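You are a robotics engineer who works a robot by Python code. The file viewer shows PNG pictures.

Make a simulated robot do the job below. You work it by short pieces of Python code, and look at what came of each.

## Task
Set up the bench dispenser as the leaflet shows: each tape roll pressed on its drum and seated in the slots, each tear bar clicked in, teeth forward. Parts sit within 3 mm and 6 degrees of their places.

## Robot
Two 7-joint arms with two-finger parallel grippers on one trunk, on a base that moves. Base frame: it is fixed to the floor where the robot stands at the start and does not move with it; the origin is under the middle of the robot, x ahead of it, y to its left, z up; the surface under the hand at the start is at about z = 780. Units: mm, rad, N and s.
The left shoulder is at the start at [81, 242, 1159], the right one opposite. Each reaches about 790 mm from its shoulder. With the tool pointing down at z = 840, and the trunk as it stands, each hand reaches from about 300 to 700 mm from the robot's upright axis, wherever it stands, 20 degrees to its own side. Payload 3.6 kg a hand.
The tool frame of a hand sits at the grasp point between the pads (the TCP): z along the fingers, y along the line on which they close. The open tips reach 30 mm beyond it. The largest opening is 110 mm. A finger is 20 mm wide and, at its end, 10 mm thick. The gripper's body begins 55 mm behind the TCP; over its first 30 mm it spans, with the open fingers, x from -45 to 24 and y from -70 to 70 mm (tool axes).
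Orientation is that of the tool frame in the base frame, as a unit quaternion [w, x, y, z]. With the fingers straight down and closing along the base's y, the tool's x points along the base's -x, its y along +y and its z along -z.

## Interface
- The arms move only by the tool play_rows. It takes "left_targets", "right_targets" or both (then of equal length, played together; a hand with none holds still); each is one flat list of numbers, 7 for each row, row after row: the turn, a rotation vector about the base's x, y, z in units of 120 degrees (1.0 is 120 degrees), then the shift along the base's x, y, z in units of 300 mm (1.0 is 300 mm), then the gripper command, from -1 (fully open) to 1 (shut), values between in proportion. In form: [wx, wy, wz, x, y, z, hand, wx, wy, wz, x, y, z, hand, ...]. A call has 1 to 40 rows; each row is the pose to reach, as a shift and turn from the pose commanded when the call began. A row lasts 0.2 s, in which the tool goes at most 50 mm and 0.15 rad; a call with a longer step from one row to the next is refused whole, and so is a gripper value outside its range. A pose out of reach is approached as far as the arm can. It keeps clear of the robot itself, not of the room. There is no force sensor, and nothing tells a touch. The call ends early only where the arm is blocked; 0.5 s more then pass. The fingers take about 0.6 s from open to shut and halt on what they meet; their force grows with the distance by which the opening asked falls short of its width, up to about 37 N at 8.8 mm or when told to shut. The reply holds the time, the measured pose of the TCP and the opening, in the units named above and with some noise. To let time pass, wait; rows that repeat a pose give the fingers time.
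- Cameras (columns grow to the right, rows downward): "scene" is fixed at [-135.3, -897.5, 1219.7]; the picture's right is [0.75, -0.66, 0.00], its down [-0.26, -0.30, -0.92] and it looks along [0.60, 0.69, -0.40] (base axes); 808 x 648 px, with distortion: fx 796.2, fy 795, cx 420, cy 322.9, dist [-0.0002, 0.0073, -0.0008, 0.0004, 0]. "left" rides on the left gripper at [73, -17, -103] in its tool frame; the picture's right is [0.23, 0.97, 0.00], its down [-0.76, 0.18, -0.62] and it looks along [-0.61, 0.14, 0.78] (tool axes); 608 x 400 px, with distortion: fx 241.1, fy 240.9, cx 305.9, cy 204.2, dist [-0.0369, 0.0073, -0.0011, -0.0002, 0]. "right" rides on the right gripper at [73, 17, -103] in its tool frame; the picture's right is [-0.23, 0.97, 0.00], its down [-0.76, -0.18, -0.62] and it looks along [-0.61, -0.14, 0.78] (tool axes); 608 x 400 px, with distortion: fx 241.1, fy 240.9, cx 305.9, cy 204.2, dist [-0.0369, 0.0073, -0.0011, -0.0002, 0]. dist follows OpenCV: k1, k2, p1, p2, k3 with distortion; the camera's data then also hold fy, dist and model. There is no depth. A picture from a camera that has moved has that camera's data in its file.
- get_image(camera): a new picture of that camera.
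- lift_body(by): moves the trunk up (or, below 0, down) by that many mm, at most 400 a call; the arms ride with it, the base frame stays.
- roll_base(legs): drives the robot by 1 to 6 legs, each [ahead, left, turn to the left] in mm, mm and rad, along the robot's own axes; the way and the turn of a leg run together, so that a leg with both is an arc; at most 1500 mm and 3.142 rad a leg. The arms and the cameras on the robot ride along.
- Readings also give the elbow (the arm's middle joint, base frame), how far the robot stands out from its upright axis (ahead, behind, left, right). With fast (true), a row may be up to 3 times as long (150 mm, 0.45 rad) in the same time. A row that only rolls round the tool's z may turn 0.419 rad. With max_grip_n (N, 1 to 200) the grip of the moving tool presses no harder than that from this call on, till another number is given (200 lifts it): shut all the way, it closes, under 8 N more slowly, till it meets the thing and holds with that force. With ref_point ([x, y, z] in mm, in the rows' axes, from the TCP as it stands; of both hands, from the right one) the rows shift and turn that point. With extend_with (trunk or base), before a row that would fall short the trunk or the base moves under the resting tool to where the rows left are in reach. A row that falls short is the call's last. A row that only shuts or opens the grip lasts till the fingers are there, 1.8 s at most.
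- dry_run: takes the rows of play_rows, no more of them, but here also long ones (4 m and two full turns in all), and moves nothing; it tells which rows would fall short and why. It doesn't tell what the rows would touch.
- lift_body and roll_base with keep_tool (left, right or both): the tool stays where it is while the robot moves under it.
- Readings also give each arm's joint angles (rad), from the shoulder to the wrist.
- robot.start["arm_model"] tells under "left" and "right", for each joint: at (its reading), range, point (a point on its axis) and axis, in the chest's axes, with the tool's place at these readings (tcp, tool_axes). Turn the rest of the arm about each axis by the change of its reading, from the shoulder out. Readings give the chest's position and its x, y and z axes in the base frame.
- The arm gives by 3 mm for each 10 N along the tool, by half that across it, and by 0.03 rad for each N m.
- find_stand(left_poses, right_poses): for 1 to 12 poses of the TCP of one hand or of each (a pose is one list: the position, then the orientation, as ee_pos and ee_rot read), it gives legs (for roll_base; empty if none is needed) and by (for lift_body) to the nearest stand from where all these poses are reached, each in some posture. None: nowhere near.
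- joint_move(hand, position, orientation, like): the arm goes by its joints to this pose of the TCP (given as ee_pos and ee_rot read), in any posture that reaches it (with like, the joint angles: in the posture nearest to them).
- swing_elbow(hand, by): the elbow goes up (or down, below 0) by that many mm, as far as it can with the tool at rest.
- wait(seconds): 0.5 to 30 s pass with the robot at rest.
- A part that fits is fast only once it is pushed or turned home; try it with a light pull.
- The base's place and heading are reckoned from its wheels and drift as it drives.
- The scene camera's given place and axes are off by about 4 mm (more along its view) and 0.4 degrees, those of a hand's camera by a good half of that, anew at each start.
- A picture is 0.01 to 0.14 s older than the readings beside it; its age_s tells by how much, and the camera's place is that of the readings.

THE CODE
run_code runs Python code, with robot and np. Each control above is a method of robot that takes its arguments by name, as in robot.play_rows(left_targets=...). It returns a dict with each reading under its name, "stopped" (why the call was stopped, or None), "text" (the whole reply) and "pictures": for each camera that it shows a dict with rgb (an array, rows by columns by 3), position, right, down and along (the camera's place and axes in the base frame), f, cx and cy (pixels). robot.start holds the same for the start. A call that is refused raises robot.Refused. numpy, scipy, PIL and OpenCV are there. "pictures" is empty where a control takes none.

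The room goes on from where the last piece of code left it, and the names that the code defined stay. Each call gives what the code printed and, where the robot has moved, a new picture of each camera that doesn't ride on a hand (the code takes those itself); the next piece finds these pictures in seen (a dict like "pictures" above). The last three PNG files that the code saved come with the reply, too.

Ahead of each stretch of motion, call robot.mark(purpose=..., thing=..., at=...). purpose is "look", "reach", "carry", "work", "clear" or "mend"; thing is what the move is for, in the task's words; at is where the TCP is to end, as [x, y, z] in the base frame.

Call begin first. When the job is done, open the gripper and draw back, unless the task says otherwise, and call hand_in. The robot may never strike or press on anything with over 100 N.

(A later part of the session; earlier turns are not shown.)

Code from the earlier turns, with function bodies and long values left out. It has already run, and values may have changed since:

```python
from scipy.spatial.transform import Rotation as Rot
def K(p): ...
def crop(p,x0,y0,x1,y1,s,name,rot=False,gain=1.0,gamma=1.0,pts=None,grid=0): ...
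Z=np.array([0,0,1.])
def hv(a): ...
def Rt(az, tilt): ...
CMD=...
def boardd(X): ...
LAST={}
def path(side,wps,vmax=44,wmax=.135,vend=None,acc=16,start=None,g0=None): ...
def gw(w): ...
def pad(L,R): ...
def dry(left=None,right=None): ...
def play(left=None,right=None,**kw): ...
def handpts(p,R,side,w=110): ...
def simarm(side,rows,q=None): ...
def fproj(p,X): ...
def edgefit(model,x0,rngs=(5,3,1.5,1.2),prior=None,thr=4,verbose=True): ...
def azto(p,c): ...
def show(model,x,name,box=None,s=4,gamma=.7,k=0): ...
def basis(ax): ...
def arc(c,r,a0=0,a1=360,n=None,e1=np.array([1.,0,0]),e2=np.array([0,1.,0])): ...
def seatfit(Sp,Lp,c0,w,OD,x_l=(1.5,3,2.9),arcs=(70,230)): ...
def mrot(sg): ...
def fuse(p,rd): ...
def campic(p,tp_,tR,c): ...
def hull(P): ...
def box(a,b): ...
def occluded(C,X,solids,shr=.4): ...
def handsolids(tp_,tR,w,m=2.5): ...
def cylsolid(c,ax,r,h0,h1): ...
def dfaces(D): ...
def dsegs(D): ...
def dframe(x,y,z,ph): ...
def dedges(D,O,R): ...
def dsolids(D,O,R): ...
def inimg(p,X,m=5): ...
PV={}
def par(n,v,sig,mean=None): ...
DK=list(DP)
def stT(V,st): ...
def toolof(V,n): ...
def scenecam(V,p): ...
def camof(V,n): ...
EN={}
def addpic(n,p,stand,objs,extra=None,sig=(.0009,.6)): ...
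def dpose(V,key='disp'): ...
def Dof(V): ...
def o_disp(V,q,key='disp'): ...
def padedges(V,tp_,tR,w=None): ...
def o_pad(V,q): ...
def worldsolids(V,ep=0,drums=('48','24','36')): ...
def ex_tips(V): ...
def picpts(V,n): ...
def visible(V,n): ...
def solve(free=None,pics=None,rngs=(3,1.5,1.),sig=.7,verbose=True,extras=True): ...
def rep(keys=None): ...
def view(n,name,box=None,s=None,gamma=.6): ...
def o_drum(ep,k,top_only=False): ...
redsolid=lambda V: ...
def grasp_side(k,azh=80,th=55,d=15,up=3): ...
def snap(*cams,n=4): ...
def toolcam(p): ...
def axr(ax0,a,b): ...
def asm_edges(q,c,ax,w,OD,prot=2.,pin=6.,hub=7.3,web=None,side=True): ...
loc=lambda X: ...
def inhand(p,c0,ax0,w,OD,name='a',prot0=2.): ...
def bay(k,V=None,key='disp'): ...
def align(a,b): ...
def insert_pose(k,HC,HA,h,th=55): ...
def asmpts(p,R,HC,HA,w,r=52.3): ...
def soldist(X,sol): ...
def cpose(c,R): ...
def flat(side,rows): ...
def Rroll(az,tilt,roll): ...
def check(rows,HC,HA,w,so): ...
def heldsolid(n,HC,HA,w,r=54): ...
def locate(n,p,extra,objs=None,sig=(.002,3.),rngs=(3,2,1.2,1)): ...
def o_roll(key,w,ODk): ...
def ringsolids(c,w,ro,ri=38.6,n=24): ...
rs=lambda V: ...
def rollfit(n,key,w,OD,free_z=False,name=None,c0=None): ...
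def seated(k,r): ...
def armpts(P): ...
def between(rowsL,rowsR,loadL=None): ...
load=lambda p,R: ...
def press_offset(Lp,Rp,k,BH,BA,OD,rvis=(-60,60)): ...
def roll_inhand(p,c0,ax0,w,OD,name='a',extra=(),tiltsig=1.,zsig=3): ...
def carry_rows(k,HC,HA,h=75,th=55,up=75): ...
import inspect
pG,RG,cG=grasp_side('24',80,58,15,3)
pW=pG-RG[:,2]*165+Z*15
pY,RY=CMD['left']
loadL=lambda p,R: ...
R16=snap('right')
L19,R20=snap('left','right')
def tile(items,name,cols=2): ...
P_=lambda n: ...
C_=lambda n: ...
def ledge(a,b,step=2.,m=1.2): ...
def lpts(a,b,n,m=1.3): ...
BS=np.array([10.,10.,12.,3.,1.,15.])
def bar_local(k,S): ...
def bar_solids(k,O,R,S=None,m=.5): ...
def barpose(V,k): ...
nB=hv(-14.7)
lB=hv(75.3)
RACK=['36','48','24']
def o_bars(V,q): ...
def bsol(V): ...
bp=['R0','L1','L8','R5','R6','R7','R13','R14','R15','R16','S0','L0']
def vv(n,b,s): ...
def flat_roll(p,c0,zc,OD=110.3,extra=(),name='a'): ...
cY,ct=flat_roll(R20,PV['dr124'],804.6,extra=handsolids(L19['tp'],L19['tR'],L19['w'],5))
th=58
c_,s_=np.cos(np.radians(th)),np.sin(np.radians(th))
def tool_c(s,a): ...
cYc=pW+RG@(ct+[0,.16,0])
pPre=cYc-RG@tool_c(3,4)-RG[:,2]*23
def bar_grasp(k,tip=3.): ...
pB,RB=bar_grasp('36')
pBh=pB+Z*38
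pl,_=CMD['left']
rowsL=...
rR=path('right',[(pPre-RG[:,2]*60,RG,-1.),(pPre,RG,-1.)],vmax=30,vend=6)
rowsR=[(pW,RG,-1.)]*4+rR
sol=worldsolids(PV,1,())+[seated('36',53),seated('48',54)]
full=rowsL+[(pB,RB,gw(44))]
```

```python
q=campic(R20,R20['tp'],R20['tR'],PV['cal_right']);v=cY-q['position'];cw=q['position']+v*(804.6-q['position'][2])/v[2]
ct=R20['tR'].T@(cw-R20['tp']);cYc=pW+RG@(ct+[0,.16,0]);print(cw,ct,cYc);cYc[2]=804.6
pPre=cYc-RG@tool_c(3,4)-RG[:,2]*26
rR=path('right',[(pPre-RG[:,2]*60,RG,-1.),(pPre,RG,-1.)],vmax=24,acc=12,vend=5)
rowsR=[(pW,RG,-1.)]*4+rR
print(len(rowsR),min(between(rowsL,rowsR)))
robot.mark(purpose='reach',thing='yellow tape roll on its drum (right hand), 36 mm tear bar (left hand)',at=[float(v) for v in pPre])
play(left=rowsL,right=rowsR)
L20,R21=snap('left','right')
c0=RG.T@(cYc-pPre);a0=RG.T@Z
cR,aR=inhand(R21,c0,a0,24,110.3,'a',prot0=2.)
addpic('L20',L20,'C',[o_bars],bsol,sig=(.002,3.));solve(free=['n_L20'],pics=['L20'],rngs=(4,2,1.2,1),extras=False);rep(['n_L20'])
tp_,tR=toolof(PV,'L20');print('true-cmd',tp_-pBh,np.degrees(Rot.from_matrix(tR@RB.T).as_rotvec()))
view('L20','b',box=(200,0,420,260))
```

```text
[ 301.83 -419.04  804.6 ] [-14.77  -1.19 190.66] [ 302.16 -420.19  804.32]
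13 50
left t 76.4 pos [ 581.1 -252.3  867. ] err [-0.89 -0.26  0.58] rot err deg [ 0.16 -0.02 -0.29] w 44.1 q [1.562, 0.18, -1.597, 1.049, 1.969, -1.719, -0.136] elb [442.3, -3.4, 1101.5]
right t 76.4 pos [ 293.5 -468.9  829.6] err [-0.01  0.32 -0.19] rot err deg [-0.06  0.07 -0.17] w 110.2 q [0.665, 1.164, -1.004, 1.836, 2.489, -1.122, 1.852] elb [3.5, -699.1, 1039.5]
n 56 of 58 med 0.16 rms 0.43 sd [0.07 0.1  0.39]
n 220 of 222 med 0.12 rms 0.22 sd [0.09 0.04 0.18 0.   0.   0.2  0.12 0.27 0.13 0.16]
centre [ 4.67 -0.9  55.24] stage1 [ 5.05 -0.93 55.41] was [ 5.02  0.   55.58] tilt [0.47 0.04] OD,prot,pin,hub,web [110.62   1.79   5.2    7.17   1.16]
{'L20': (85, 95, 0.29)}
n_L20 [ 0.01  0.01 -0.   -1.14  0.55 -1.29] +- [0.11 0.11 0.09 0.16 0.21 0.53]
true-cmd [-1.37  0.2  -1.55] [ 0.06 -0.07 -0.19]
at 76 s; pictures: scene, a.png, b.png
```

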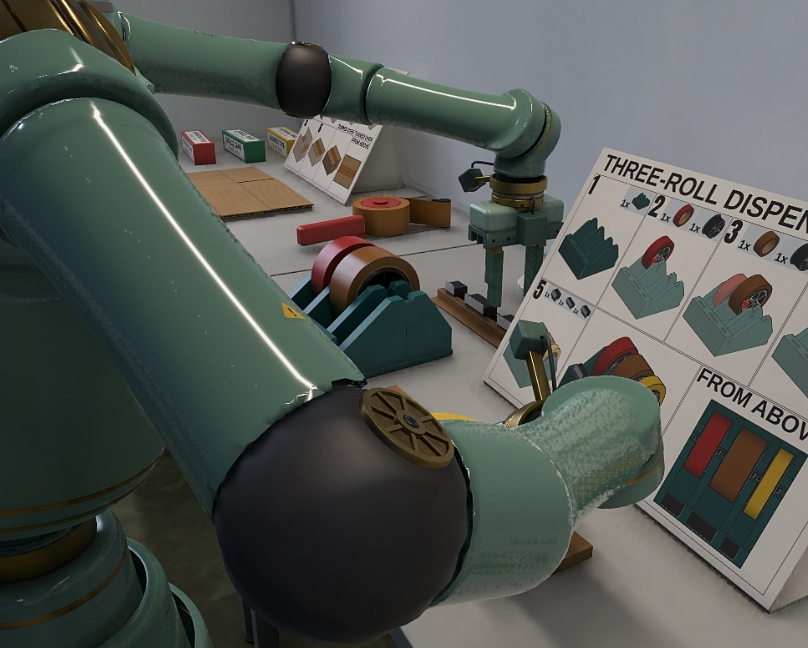

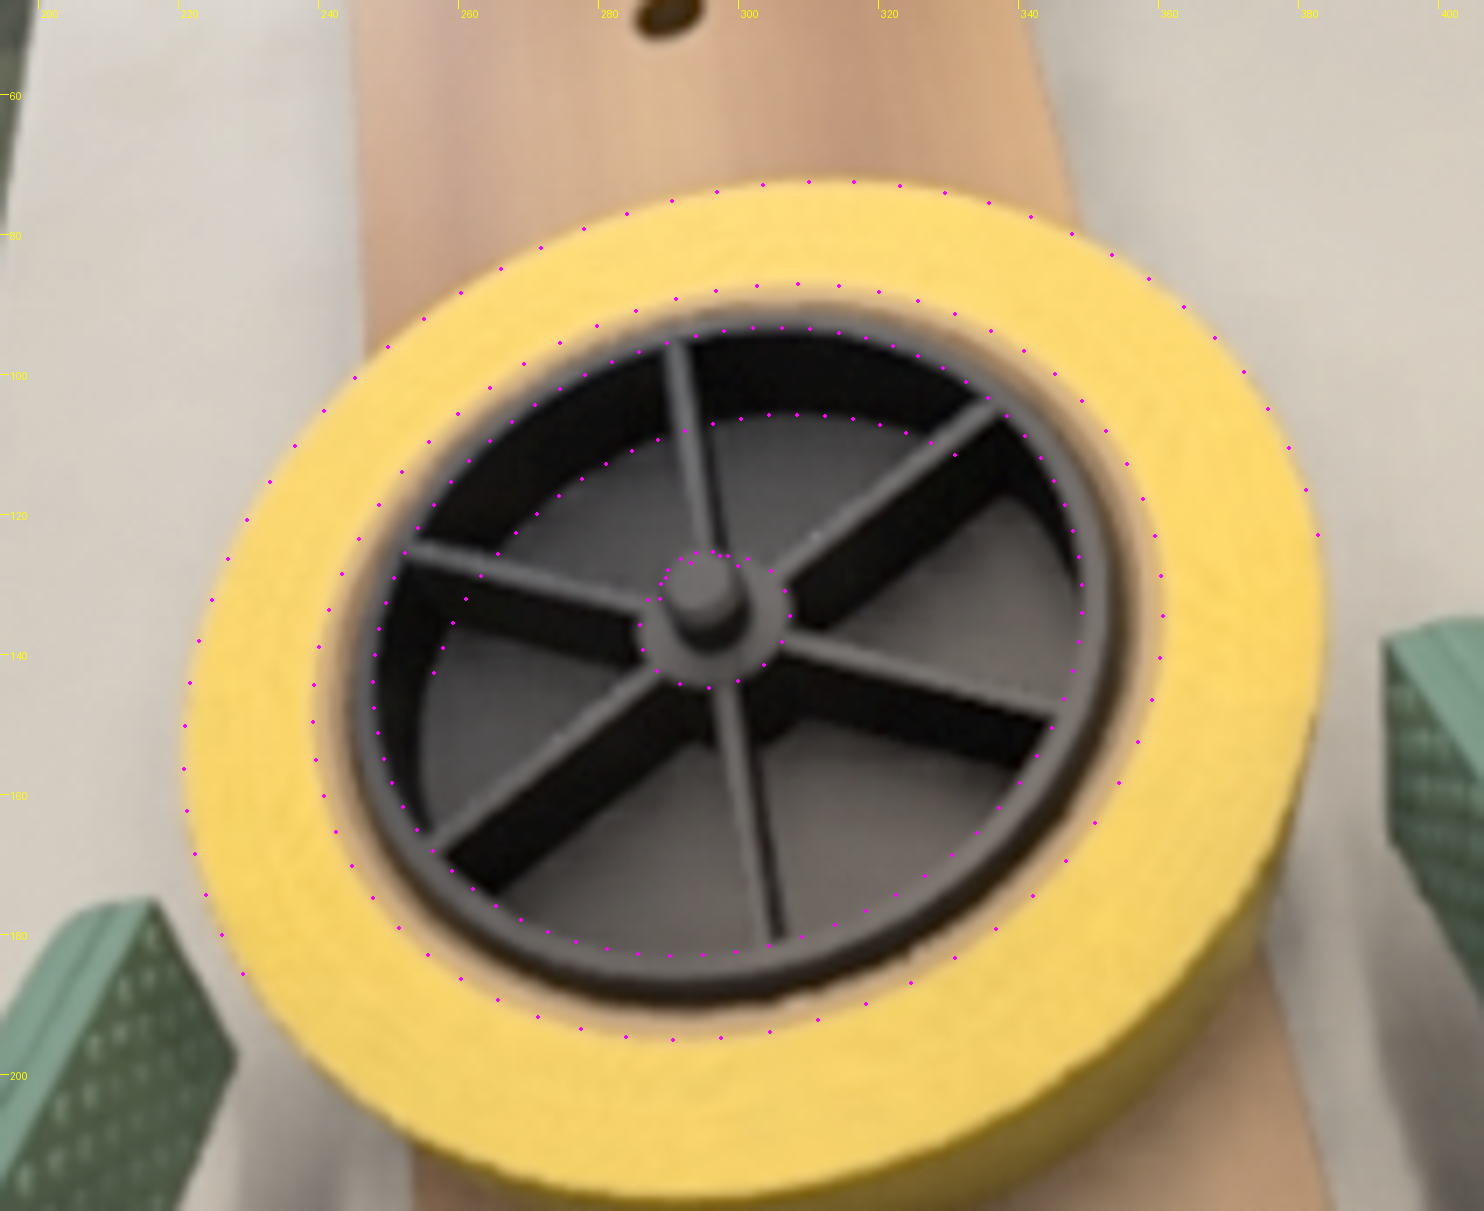

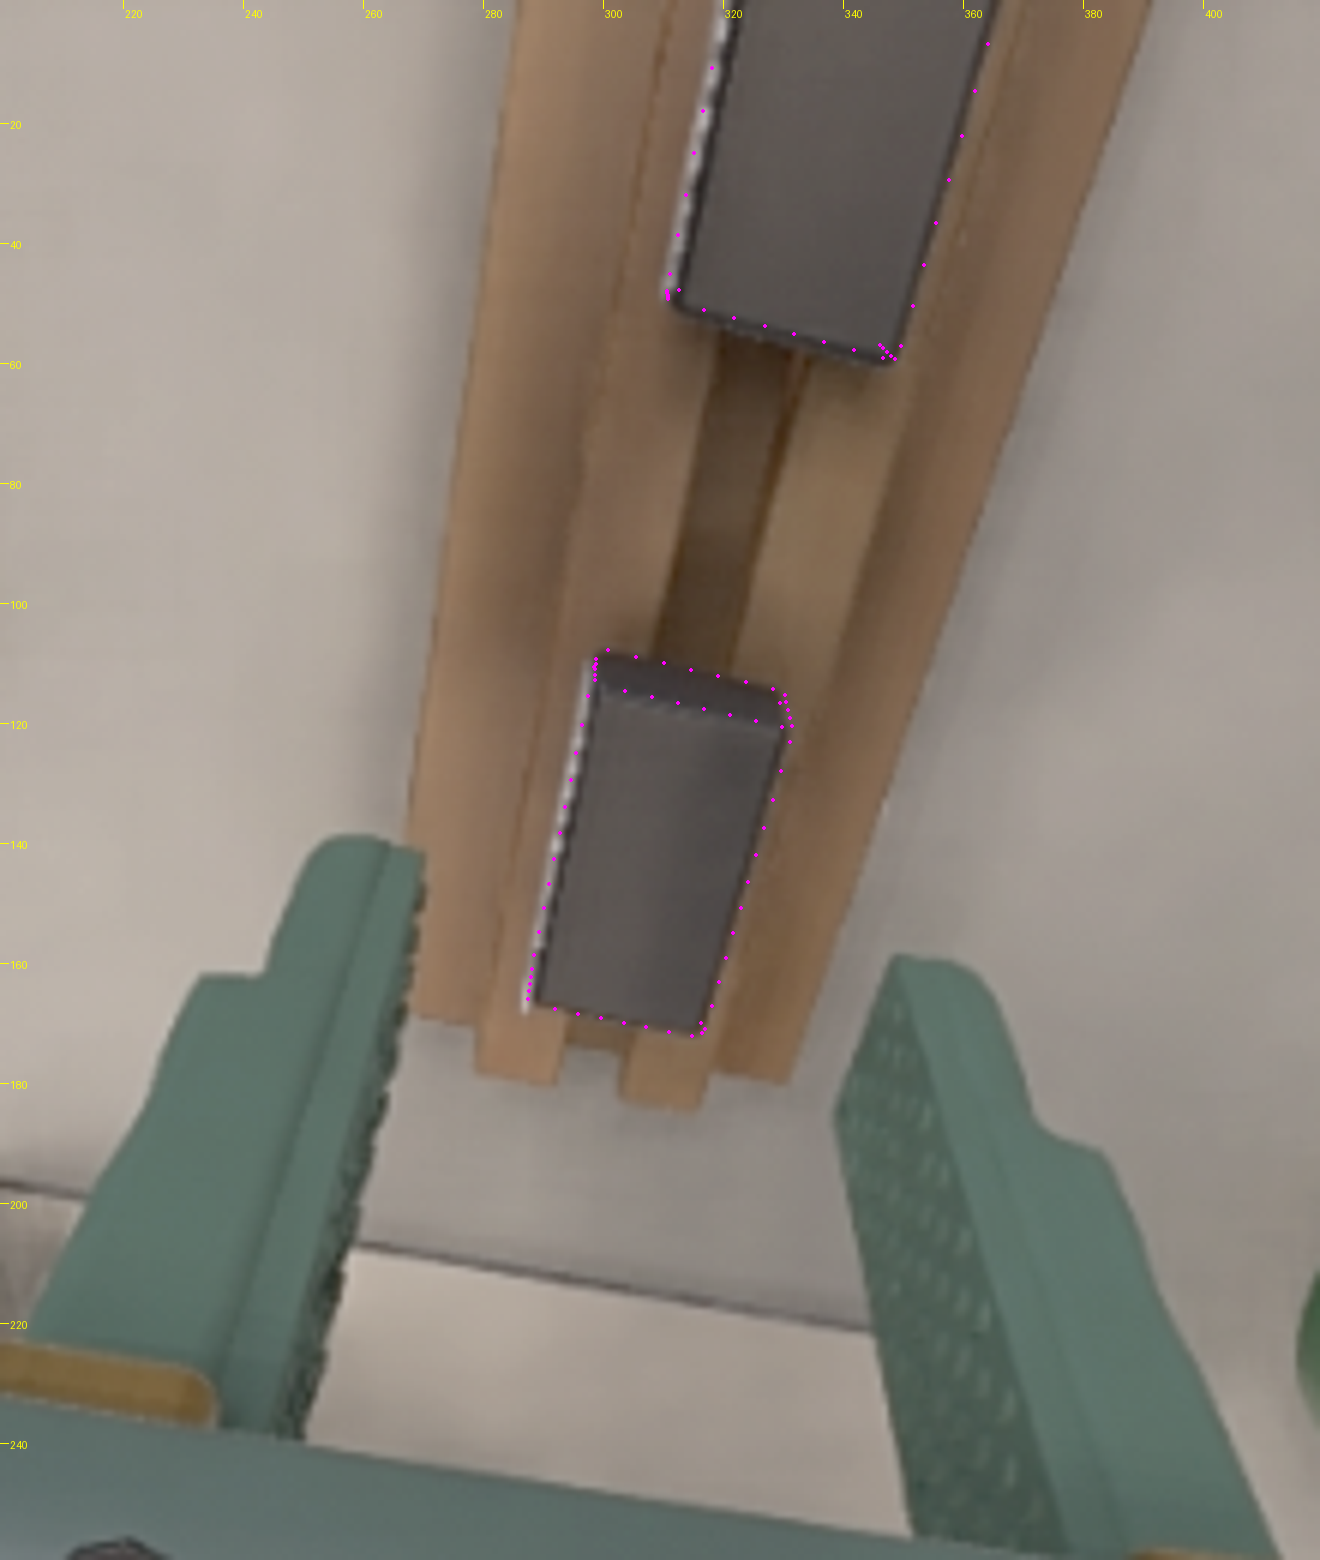

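```python
tc=np.array([5.5,-.16,32.5])
pGy=pPre+RG@(cR-tc)
rowsR=[(pGy-RG[:,2]*d,RG,-1.) for d in (16,10.5,6,3,1,0,0)]
pB2=pB-np.array([-1.2,.2,-.5])
rowsL=path('left',[(pB2,RB,gw(34))],vmax=14,acc=10,vend=4)
rowsL=rowsL+[(pB2,RB,gw(34))]*(len(rowsR)-len(rowsL))
print(len(rowsL),len(rowsR),pGy,pB2)
robot.mark(purpose='reach',thing='yellow tape roll on its drum (right hand), 36 mm tear bar (left hand)',at=[float(v) for v in pGy])
play(left=rowsL,right=rowsR)
L21,R22=snap('left','right')
cR2,aR2=inhand(R22,tc,a0,24,110.5,'a',prot0=2.)
addpic('L21',L21,'C',[o_bars],bsol,sig=(.002,3.));solve(free=['n_L21'],pics=['L21'],rngs=(4,2,1.2,1),extras=False);rep(['n_L21'])
tp_,tR=toolof(PV,'L21');print('true-cmd',tp_-pB2,'true-wanted',tR.T@(tp_-pB),np.degrees(Rot.from_matrix(tR@RB.T).as_rotvec()))
view('L21','b',box=(200,0,420,260))
```

```text
7 7 [ 296.05 -450.54  817.04] [ 583.19 -252.24  828.92]
left t 78.1 pos [ 581.2 -253.5  829.8] err [-1.99 -1.26  0.88] rot err deg [ 0.09  0.07 -0.2 ] w 34.3 q [1.492, 0.145, -1.597, 0.963, 1.899, -1.655, -0.206] elb [434.7, -9.6, 1081.3]
right t 78.1 pos [ 297.7 -450.5  817.9] err [1.65 0.04 0.86] rot err deg [-0.06  0.07 -0.17] w 110.2 q [0.658, 1.115, -1.025, 1.841, 2.421, -1.073, 1.869] elb [12.7, -687.4, 1024.0]
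n 57 of 58 med 0.24 rms 0.4 sd [0.07 0.1  0.31]
n 222 of 222 med 0.1 rms 0.23 sd [0.08 0.03 0.12 0.   0.   0.15 0.1  0.26 0.1  0.14]
centre [ 4.86 -0.23 31.35] stage1 [ 5.14 -0.22 31.2 ] was [ 5.5  -0.16 32.5 ] tilt [0.45 0.08] OD,prot,pin,hub,web [110.66   1.82   5.08   7.13   1.18]
{'L21': (77, 93, 0.26)}
n_L21 [-0.    0.01 -0.02 -0.32  0.49 -1.25] +- [0.11 0.11 0.09 0.11 0.14 0.35]
true-cmd [-1.52 -0.67 -1.03] true-wanted [-0.93 -0.08  0.53] [ 0.09  0.13 -0.19]
at 78 s; pictures: scene, a.png, b.png
```

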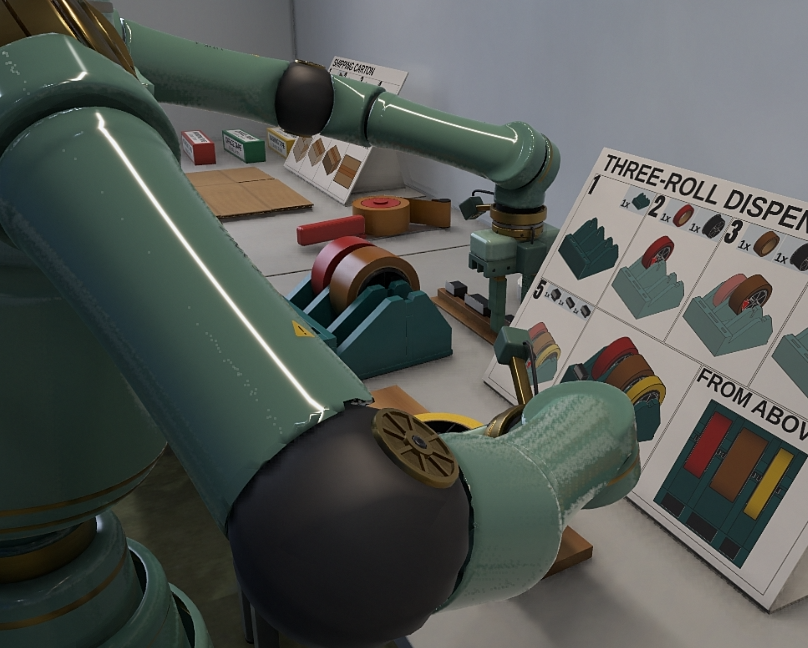

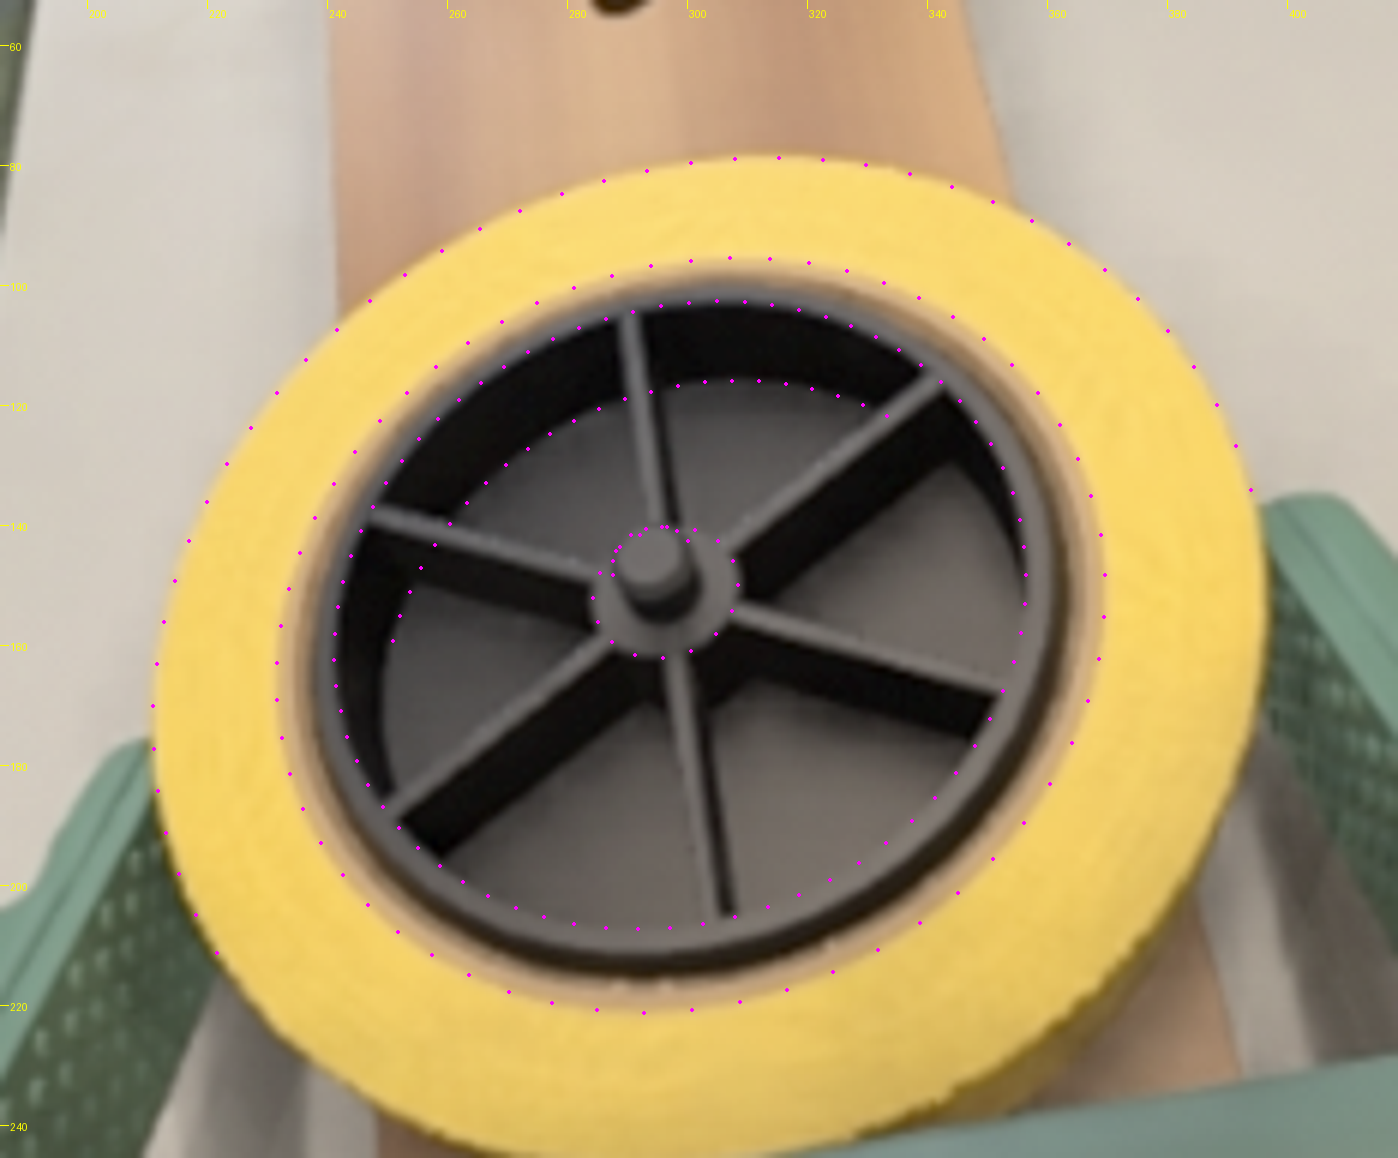

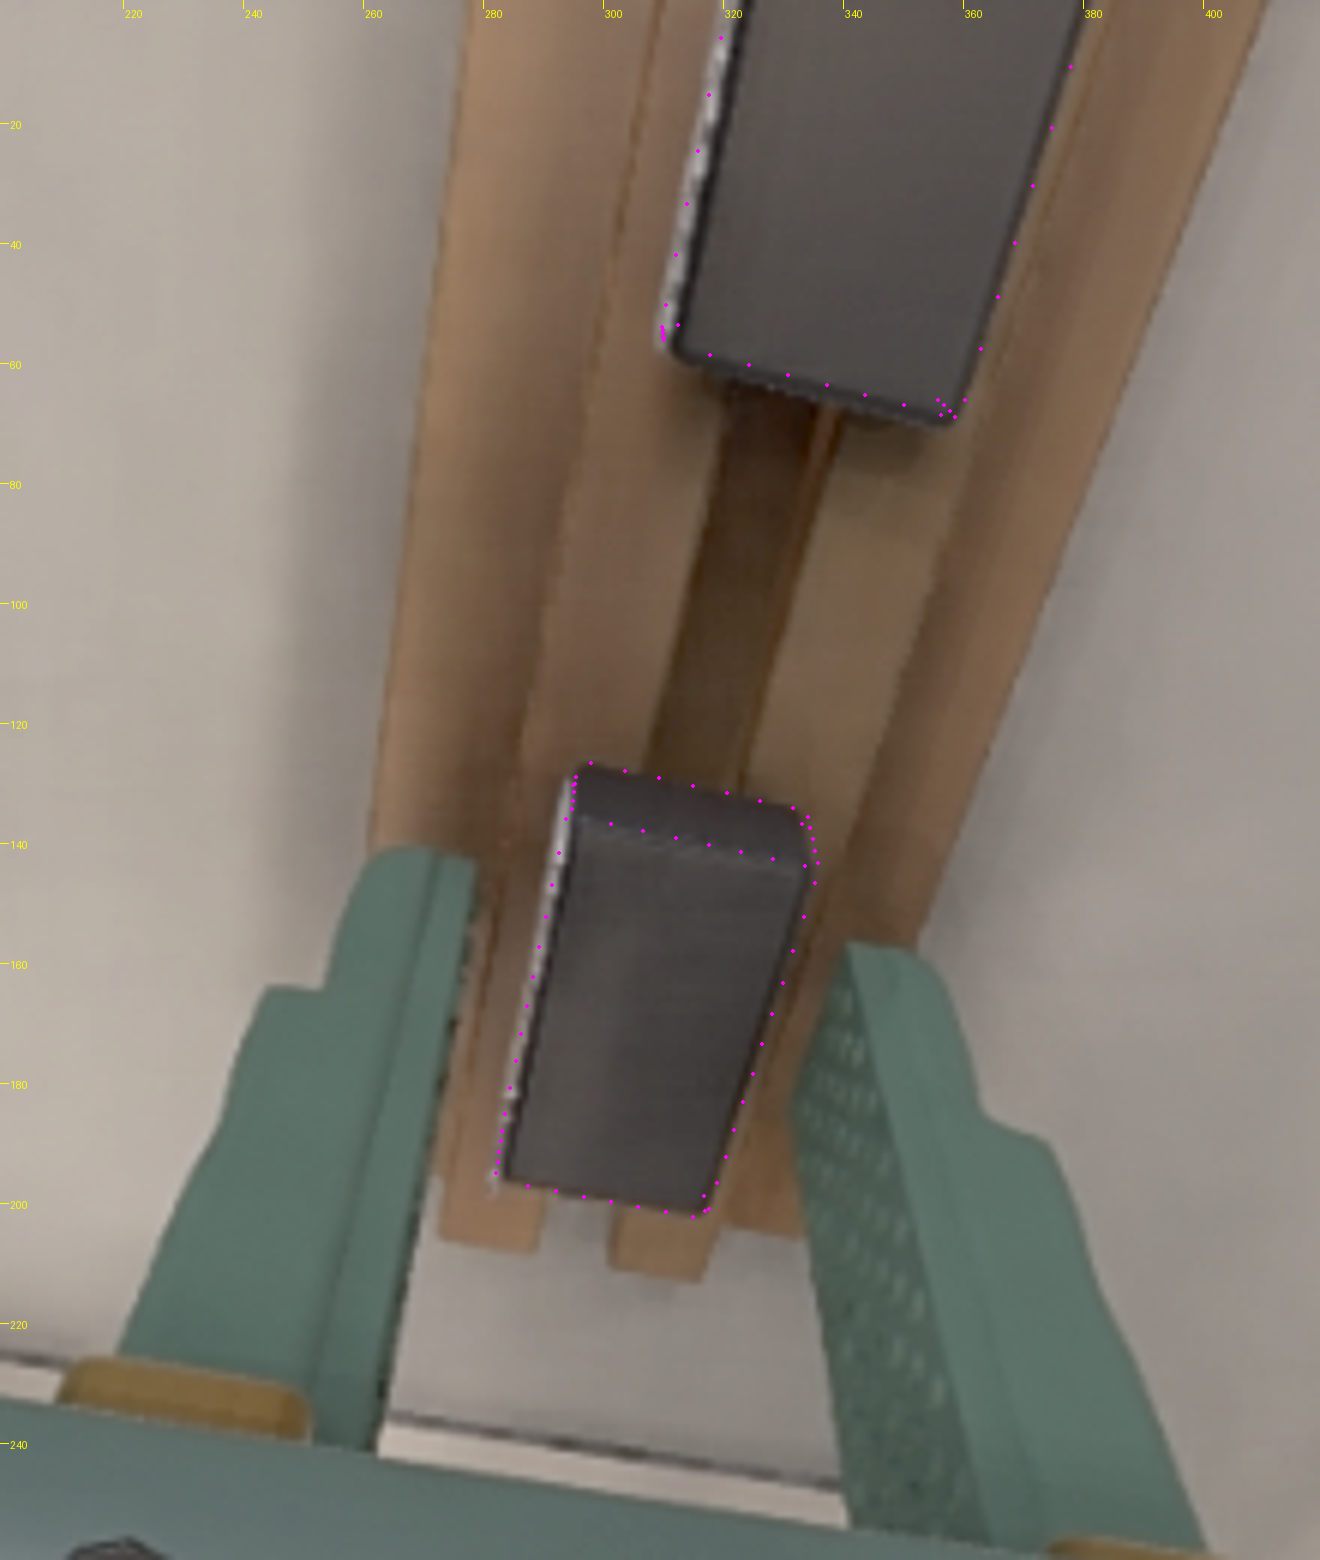

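```python
pGy2=pGy+RG[:,2]*4+RG[:,0]*.5
robot.mark(purpose='reach',thing='yellow tape roll on its drum (right hand), 36 mm tear bar (left hand)',at=[float(v) for v in pGy2])
pB3=pB2+RB[:,0]*.8
play(left=[(pB3,RB,gw(30)),(pB3,RB,gw(26)),(pB3,RB,1.),(pB3,RB,1.)],right=[(pGy2,RG,-1.),(pGy2,RG,-1.),(pGy2,RG,1.),(pGy2,RG,1.)])
print(LAST['left_gripper_width'],LAST['right_gripper_width'])
robot.mark(purpose='carry',thing='yellow tape roll on its drum (right hand), 36 mm tear bar (left hand)',at=[float(v) for v in pGy2+Z*16])
play(left=[(pB3+Z*h,RB,1.) for h in (4,12,22,30)],right=[(pGy2+Z*h,RG,1.) for h in (3,8,13,16)])
L22,R23=snap('left','right')
HC,HA=inhand(R23,cR2-[.5,0,4],a0,24,110.5,'a',prot0=2.)
crop(L22,200,20,420,260,6,'b',gamma=.55,grid=20)
```

```text
left t 79.4 pos [ 583.  -252.6  829.8] err [-0.39 -1.13  0.88] rot err deg [ 0.09  0.07 -0.2 ] w 21.4 q [1.492, 0.145, -1.595, 0.96, 1.901, -1.656, -0.209] elb [434.7, -9.6, 1081.3]
right t 79.4 pos [ 297.2 -444.6  815. ] err [ 0.51  2.33 -0.35] rot err deg [ 0.01 -0.   -0.21] w 109.2 q [0.656, 1.108, -1.028, 1.843, 2.407, -1.063, 1.874] elb [12.7, -690.0, 1022.0]
21.4 109.2
left t 80.7 pos [ 582.5 -252.2  859.1] err [-0.89 -0.73  0.18] rot err deg [ 0.09  0.07 -0.2 ] w 21.4 q [1.541, 0.169, -1.583, 1.019, 1.951, -1.719, -0.154] elb [442.7, -5.4, 1097.3]
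right t 80.7 pos [ 298.3 -445.5  830.8] err [ 1.61  1.43 -0.55] rot err deg [-0.09  0.12 -0.23] w 108.9 q [0.677, 1.134, -1.021, 1.883, 2.412, -1.068, 1.913] elb [10.3, -693.5, 1030.7]
n 57 of 58 med 0.21 rms 0.4 sd [0.07 0.1  0.29]
n 221 of 222 med 0.09 rms 0.2 sd [0.08 0.03 0.11 0.   0.   0.14 0.1  0.26 0.09 0.13]
centre [ 4.19 -0.26 27.44] stage1 [ 4.49 -0.2  27.2 ] was [ 4.36 -0.23 27.35] tilt [0.42 0.07] OD,prot,pin,hub,web [110.67   1.81   5.02   7.17   1.24]
at 81 s; pictures: scene, a.png, b.png
```

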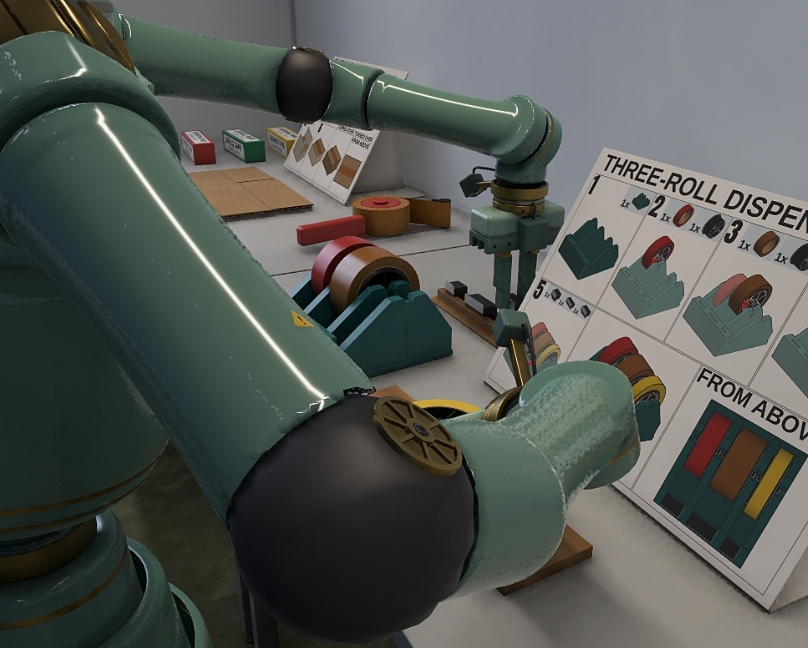

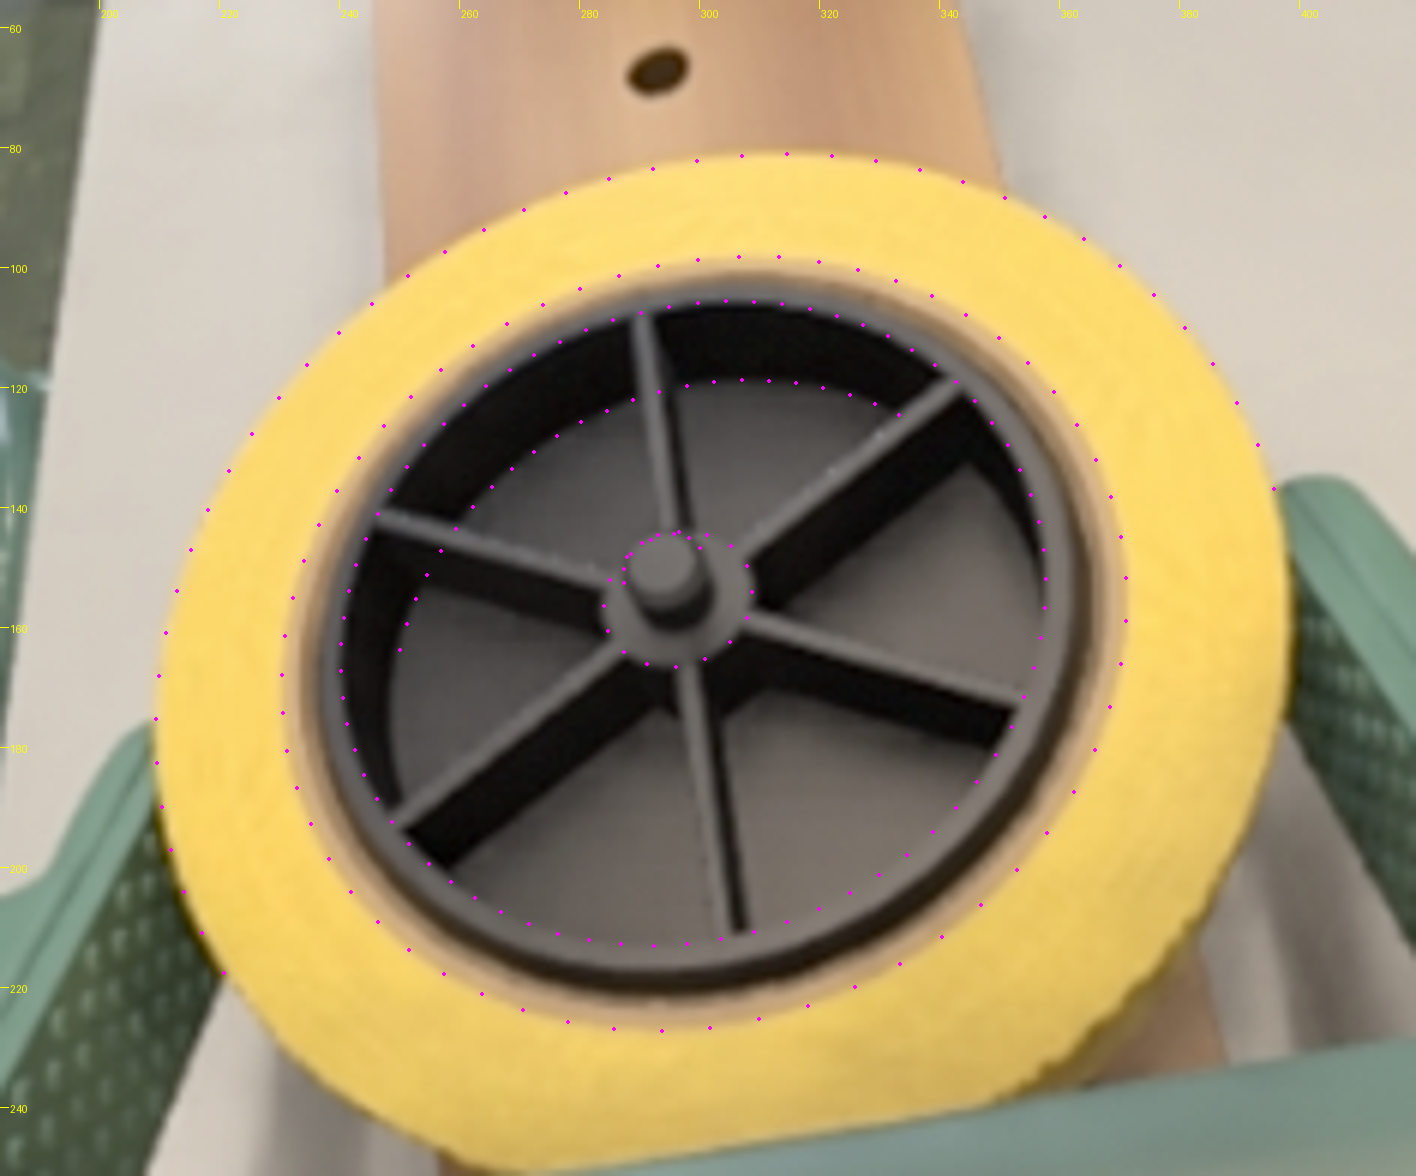

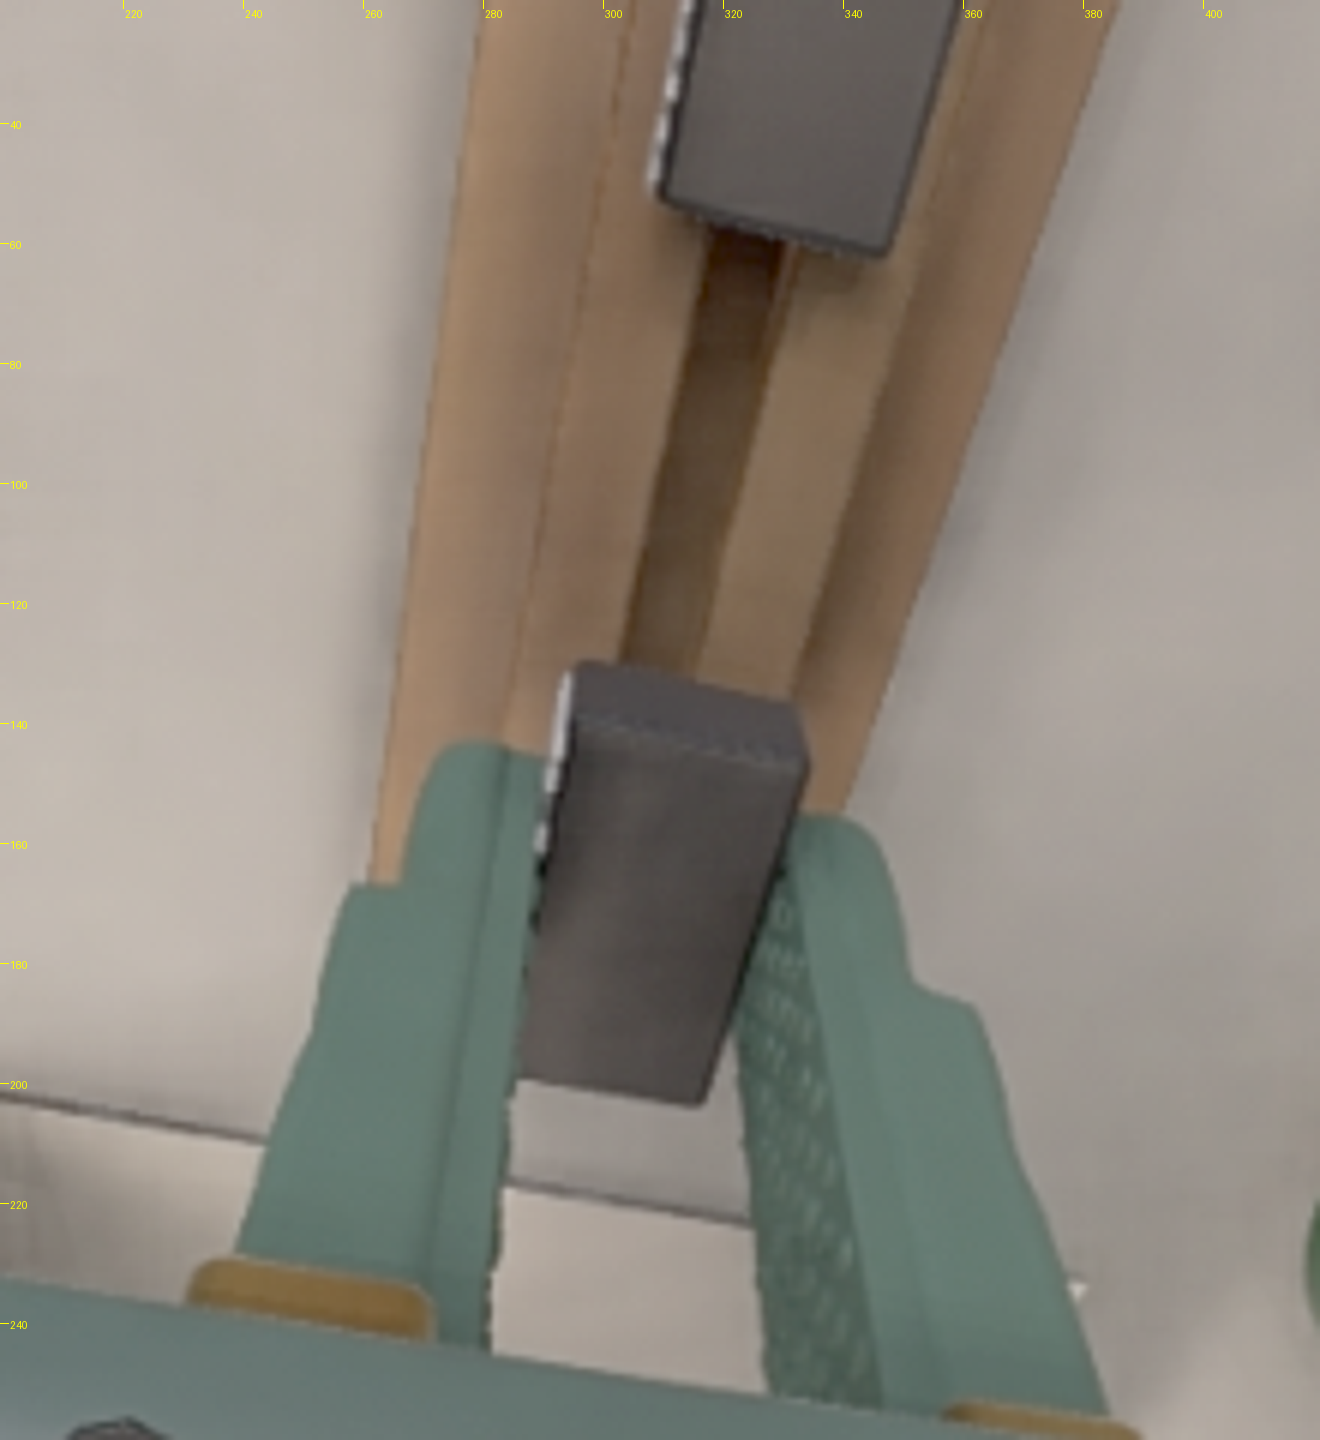

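```python
def socket(k,V=None):
    V=V or PV;O,R=dpose(V);D=Dof(V);return O+R@np.array([-(V['D'][13]+V['D'][14])/2,dfaces(D)[2][k],D['zb']]),R
print(DK,socket('36'))
RS=Rt(PV['disp'][2]-90,0)
cS,_=socket('36');pSh=cS+Z*58-socket('36')[1][:,0]*.6
rowsR=carry_rows('24',HC,HA,77,58,up=65)
pl=CMD['left'][0]
rowsL=path('left',[(np.array([575,-235,960.]),RB,1.),(np.array([510,-180,990.]),RB,1.),(np.array([385,-85,990.]),RS,1.),(pSh+Z*45,RS,1.),(pSh,RS,1.)],vend=10)
print(len(rowsL),len(rowsR),between(rowsL,rowsR))
L_,R_=pad(rowsL,rowsR)
print([round(np.linalg.norm(asmpts(pr,Rr,HC,HA,24,55.3)[:,None]-handpts(p,R,'left',22)[None],axis=2).min()) for (p,R,_),(pr,Rr,_) in zip(L_,R_)])
barpts=lambda p,R,k:p+np.array(box((-int(k)/2-1.5,-11,14),(int(k)/2+1.5,11,45)))@R.T
print([round(soldist(np.vstack([handpts(p,R,'left',22),barpts(p,R,'36')]),sol)) for p,R,g in rowsL])
print([round(soldist(asmpts(p,R,HC,HA,24,55.3),sol),1) for p,R,g in rowsR])
print([round(soldist(handpts(p,R,'right'),sol),1) for p,R,g in rowsR])
print([round(boardd(np.vstack([handpts(p,R,'right'),asmpts(p,R,HC,HA,24,55.3)])).min()) for p,R,g in rowsR])
pI,RI=insert_pose('24',HC,HA,0,58)
down=[(pI+Z*h,RI,1.) for h in (50,25,0)]
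print([round(soldist(handpts(p,R,'right'),sol),1) for p,R,g in down])
sa=simarm('right',rowsR+down)
print([round(boardd(armpts(P)).min()-48) for q,e,P in sa],np.round(sa[-1][0],2),np.round(sa[-1][2][3]))
print(dry(left=rowsL,right=rowsR+down))
```

```text
['t', 'gap', 'Ht', 'a', 'b', 'c', 'Hc', 'd1', 'z1', 'd2', 'z2', 'df', 'zb', 's0', 's1', 'e36', 'e48', 'e24'] (array([340.82, -64.6 , 844.39]), array([[ 0.99,  0.15,  0.  ],
       [-0.15,  0.99, -0.  ],
       [-0.  ,  0.  ,  1.  ]]))
13 26 [222, 222, 225, 227, 229, 220, 210, 203, 195, 176, 158, 142, 126, 114, 102, 89, 79, 70, 62, 54, 49, 48, 47, 49, 54, 58]
[230, 238, 252, 253, 251, 234, 222, 218, 214, 193, 171, 151, 136, 125, 114, 105, 96, 88, 81, 75, 72, 70, 70, 70, 72, 74]
[63, 75, 88, 74, 59, 44, 39, 42, 51, 53, 43, 23, 13]
[np.float64(157.6), np.float64(157.5), np.float64(157.5), np.float64(157.7), np.float64(154.7), np.float64(138.7), np.float64(122.7), np.float64(106.8), np.float64(91.0), np.float64(75.4), np.float64(68.8), np.float64(63.1), np.float64(58.1), np.float64(52.9), np.float64(42.8), np.float64(37.9), np.float64(35.9), np.float64(36.6), np.float64(37.4), np.float64(30.5), np.float64(27.4), np.float64(23.8), np.float64(21.3), np.float64(19.9), np.float64(11.2), np.float64(3.4)]
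[np.float64(206.8), np.float64(202.4), np.float64(197.6), np.float64(193.0), np.float64(185.4), np.float64(164.5), np.float64(144.1), np.float64(124.4), np.float64(105.3), np.float64(100.0), np.float64(111.5), np.float64(113.6), np.float64(104.9), np.float64(99.0), np.float64(91.8), np.float64(75.2), np.float64(65.3), np.float64(61.9), np.float64(67.5), np.float64(65.3), np.float64(62.6), np.float64(60.4), np.float64(62.1), np.float64(55.9), np.float64(42.4), np.float64(36.1)]
[82, 92, 104, 117, 130, 139, 145, 148, 150, 149, 144, 138, 130, 121, 113, 106, 100, 100, 100, 101, 108, 113, 117, 116, 109, 106]
[np.float64(24.6), np.float64(18.2), np.float64(6.8)]
[121, 129, 138, 147, 154, 156, 158, 160, 163, 165, 168, 171, 171, 167, 163, 159, 156, 153, 150, 148, 148, 149, 149, 146, 139, 135, 122, 110, 98] [ 1.01  0.21 -1.06  1.7   1.65 -1.69  0.01] [ 224. -512.  962.]
left hand would fall short: row 11 (row 11: joint 4 at its end (1 is at the shoulder); short by 9.0 mm and 0.0 rad; another posture of the arm reaches the last pose; with extend_with the robot looks for a place from which the rows are in reach)
at 81 s; pictures: scene
```

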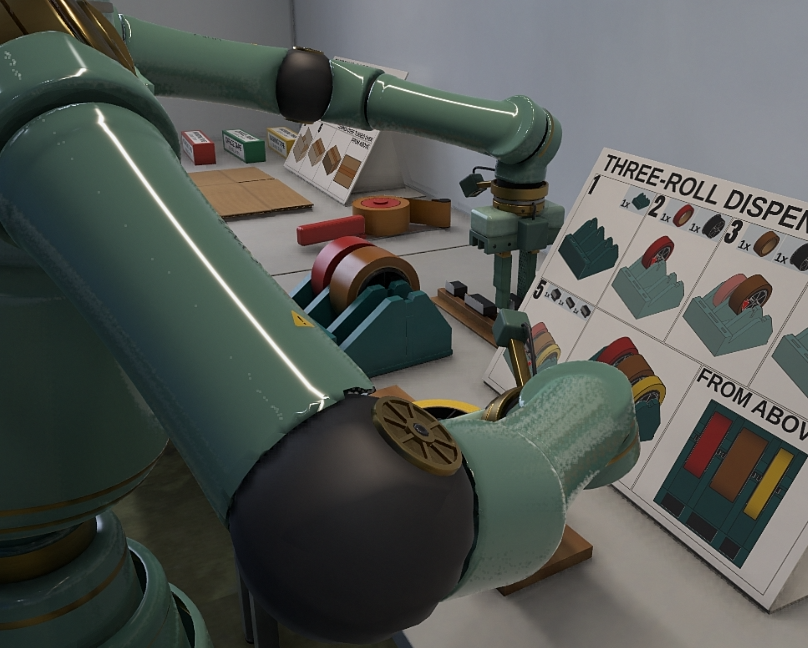

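```python
print(LAST['trunk travel left (down, up)'],LAST['chest position'],LAST['chest axes'])
print([j['range'] for j in robot.start['arm_model']['left']['joints']] if 'joints' in robot.start['arm_model']['left'] else robot.start['arm_model']['left'])
for k in RACK:
    for h in (30,45,58,80,100):
        p=socket(k)[0]+Z*h
        rows=path('left',[(np.array([510,-180,990.]),RB,1.),(p,RS,1.)])
        q,e,P=simarm('left',rows)[-1]
        print(k,h,np.round(q,2),round(e,1),round(np.linalg.norm(P[5]-P[1])),np.round(P[1]),np.round(P[3]),np.round(P[5]),dry(left=rows)[:60])
```

```text
[-275.0, 488.0] [53.0, -170.0, 1161.9] [[0.9454, -0.2766, -0.1722], [0.2809, 0.9597, 0.0002], [0.1652, -0.0485, 0.9851]]
{'at': [2.11516, 0.34051, -1.63241, 2.1005, 2.44643, -1.74795, 2.26823], 'range': [[-1.15192, 2.96706], [-0.40143, 2.56563], [-2.56563, 2.56563], [0.03491, 2.51327], [-2.86234, 2.86234], [-2.86234, 2.86234], [-3.00197, 3.00197]], 'point': [[19.3, 173.9, 0.2], [19.4, 241.9, 0.1], [94.8, 273.2, 45.9], [280.1, 318.7, 156.1], [292.7, 222.9, 156.9], [266.5, 30.8, 128.9], [276.0, 30.8, 74.7]], 'axis': [[0.0, -1.0, 0.0002], [-0.5183, 0.0001, 0.8552], [-0.8061, -0.3341, -0.4885], [0.4997, 0.0579, -0.8643], [0.1337, 0.9806, 0.143], [-0.7401, 0.5557, 0.3787], [-0.1717, 0.0, 0.9852]], 'slides': [False, False, False, False, False, False, False], 'tcp': [299.2, 30.8, -58.3], 'tool_axes': [[-0.9852, -0.0006, -0.1717], [-0.0006, 1.0, -0.0001], [0.1717, 0.0, -0.9852]]}
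36 30 [ 1.57  0.89 -1.8   2.47  1.74 -1.72  0.71] 0.0 253 [ 139.   57. 1159.] [ 407.  213. 1114.] [ 341.  -65. 1064.] every row is in reach
36 45 [ 1.61  0.9  -1.79  2.49  1.8  -1.74  0.72] 0.0 248 [ 139.   57. 1159.] [ 409.  213. 1124.] [ 341.  -65. 1079.] every row is in reach
36 58 [ 1.65  0.9  -1.78  2.49  1.85 -1.75  0.73] 3.5 247 [ 139.   57. 1159.] [ 409.  214. 1134.] [ 344.  -65. 1092.] every row is in reach
36 80 [ 1.73  0.9  -1.76  2.49  1.95 -1.76  0.74] 9.2 247 [ 139.   57. 1159.] [ 410.  214. 1150.] [ 349.  -66. 1113.] every row is in reach
36 100 [ 1.79  0.91 -1.73  2.49  2.04 -1.78  0.74] 12.4 247 [ 139.   57. 1159.] [ 410.  215. 1165.] [ 352.  -67. 1134.] left hand would fall short: row 11 (row 11: joint 4 at its e
48 30 [ 1.61  0.64 -1.82  2.37  1.78 -1.71  0.86] 0.0 281 [ 139.   57. 1159.] [ 439.  138. 1115.] [ 332. -126. 1064.] every row is in reach
48 45 [ 1.65  0.64 -1.8   2.38  1.83 -1.72  0.86] 0.0 277 [ 139.   57. 1159.] [ 440.  138. 1127.] [ 332. -126. 1079.] every row is in reach
48 58 [ 1.69  0.64 -1.79  2.4   1.88 -1.72  0.87] 0.0 273 [ 139.   57. 1159.] [ 441.  138. 1138.] [ 332. -126. 1092.] every row is in reach
48 80 [ 1.75  0.64 -1.76  2.41  1.97 -1.73  0.88] 0.0 269 [ 139.   57. 1159.] [ 442.  139. 1156.] [ 332. -126. 1114.] every row is in reach
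48 100 [ 1.81  0.64 -1.74  2.42  2.05 -1.74  0.88] 0.0 266 [ 139.   57. 1159.] [ 441.  139. 1172.] [ 332. -126. 1134.] every row is in reach
24 30 [ 1.63  0.43 -1.81  2.24  1.82 -1.69  0.92] 0.0 315 [ 139.   57. 1159.] [ 449.   74. 1118.] [ 323. -181. 1064.] every row is in reach
24 45 [ 1.67  0.43 -1.8   2.25  1.87 -1.7   0.93] 0.0 311 [ 139.   57. 1159.] [ 451.   74. 1131.] [ 323. -181. 1079.] every row is in reach
24 58 [ 1.71  0.43 -1.79  2.27  1.91 -1.7   0.94] 0.0 308 [ 139.   57. 1159.] [ 452.   74. 1142.] [ 323. -181. 1092.] every row is in reach
24 80 [ 1.77  0.43 -1.76  2.28  1.99 -1.7   0.94] 0.0 304 [ 139.   57. 1159.] [ 452.   74. 1161.] [ 323. -181. 1114.] every row is in reach
24 100 [ 1.82  0.43 -1.74  2.29  2.06 -1.71  0.94] 0.0 302 [ 139.   57. 1159.] [ 452.   75. 1178.] [ 323. -181. 1134.] every row is in reach
at 81 s; pictures: scene
```

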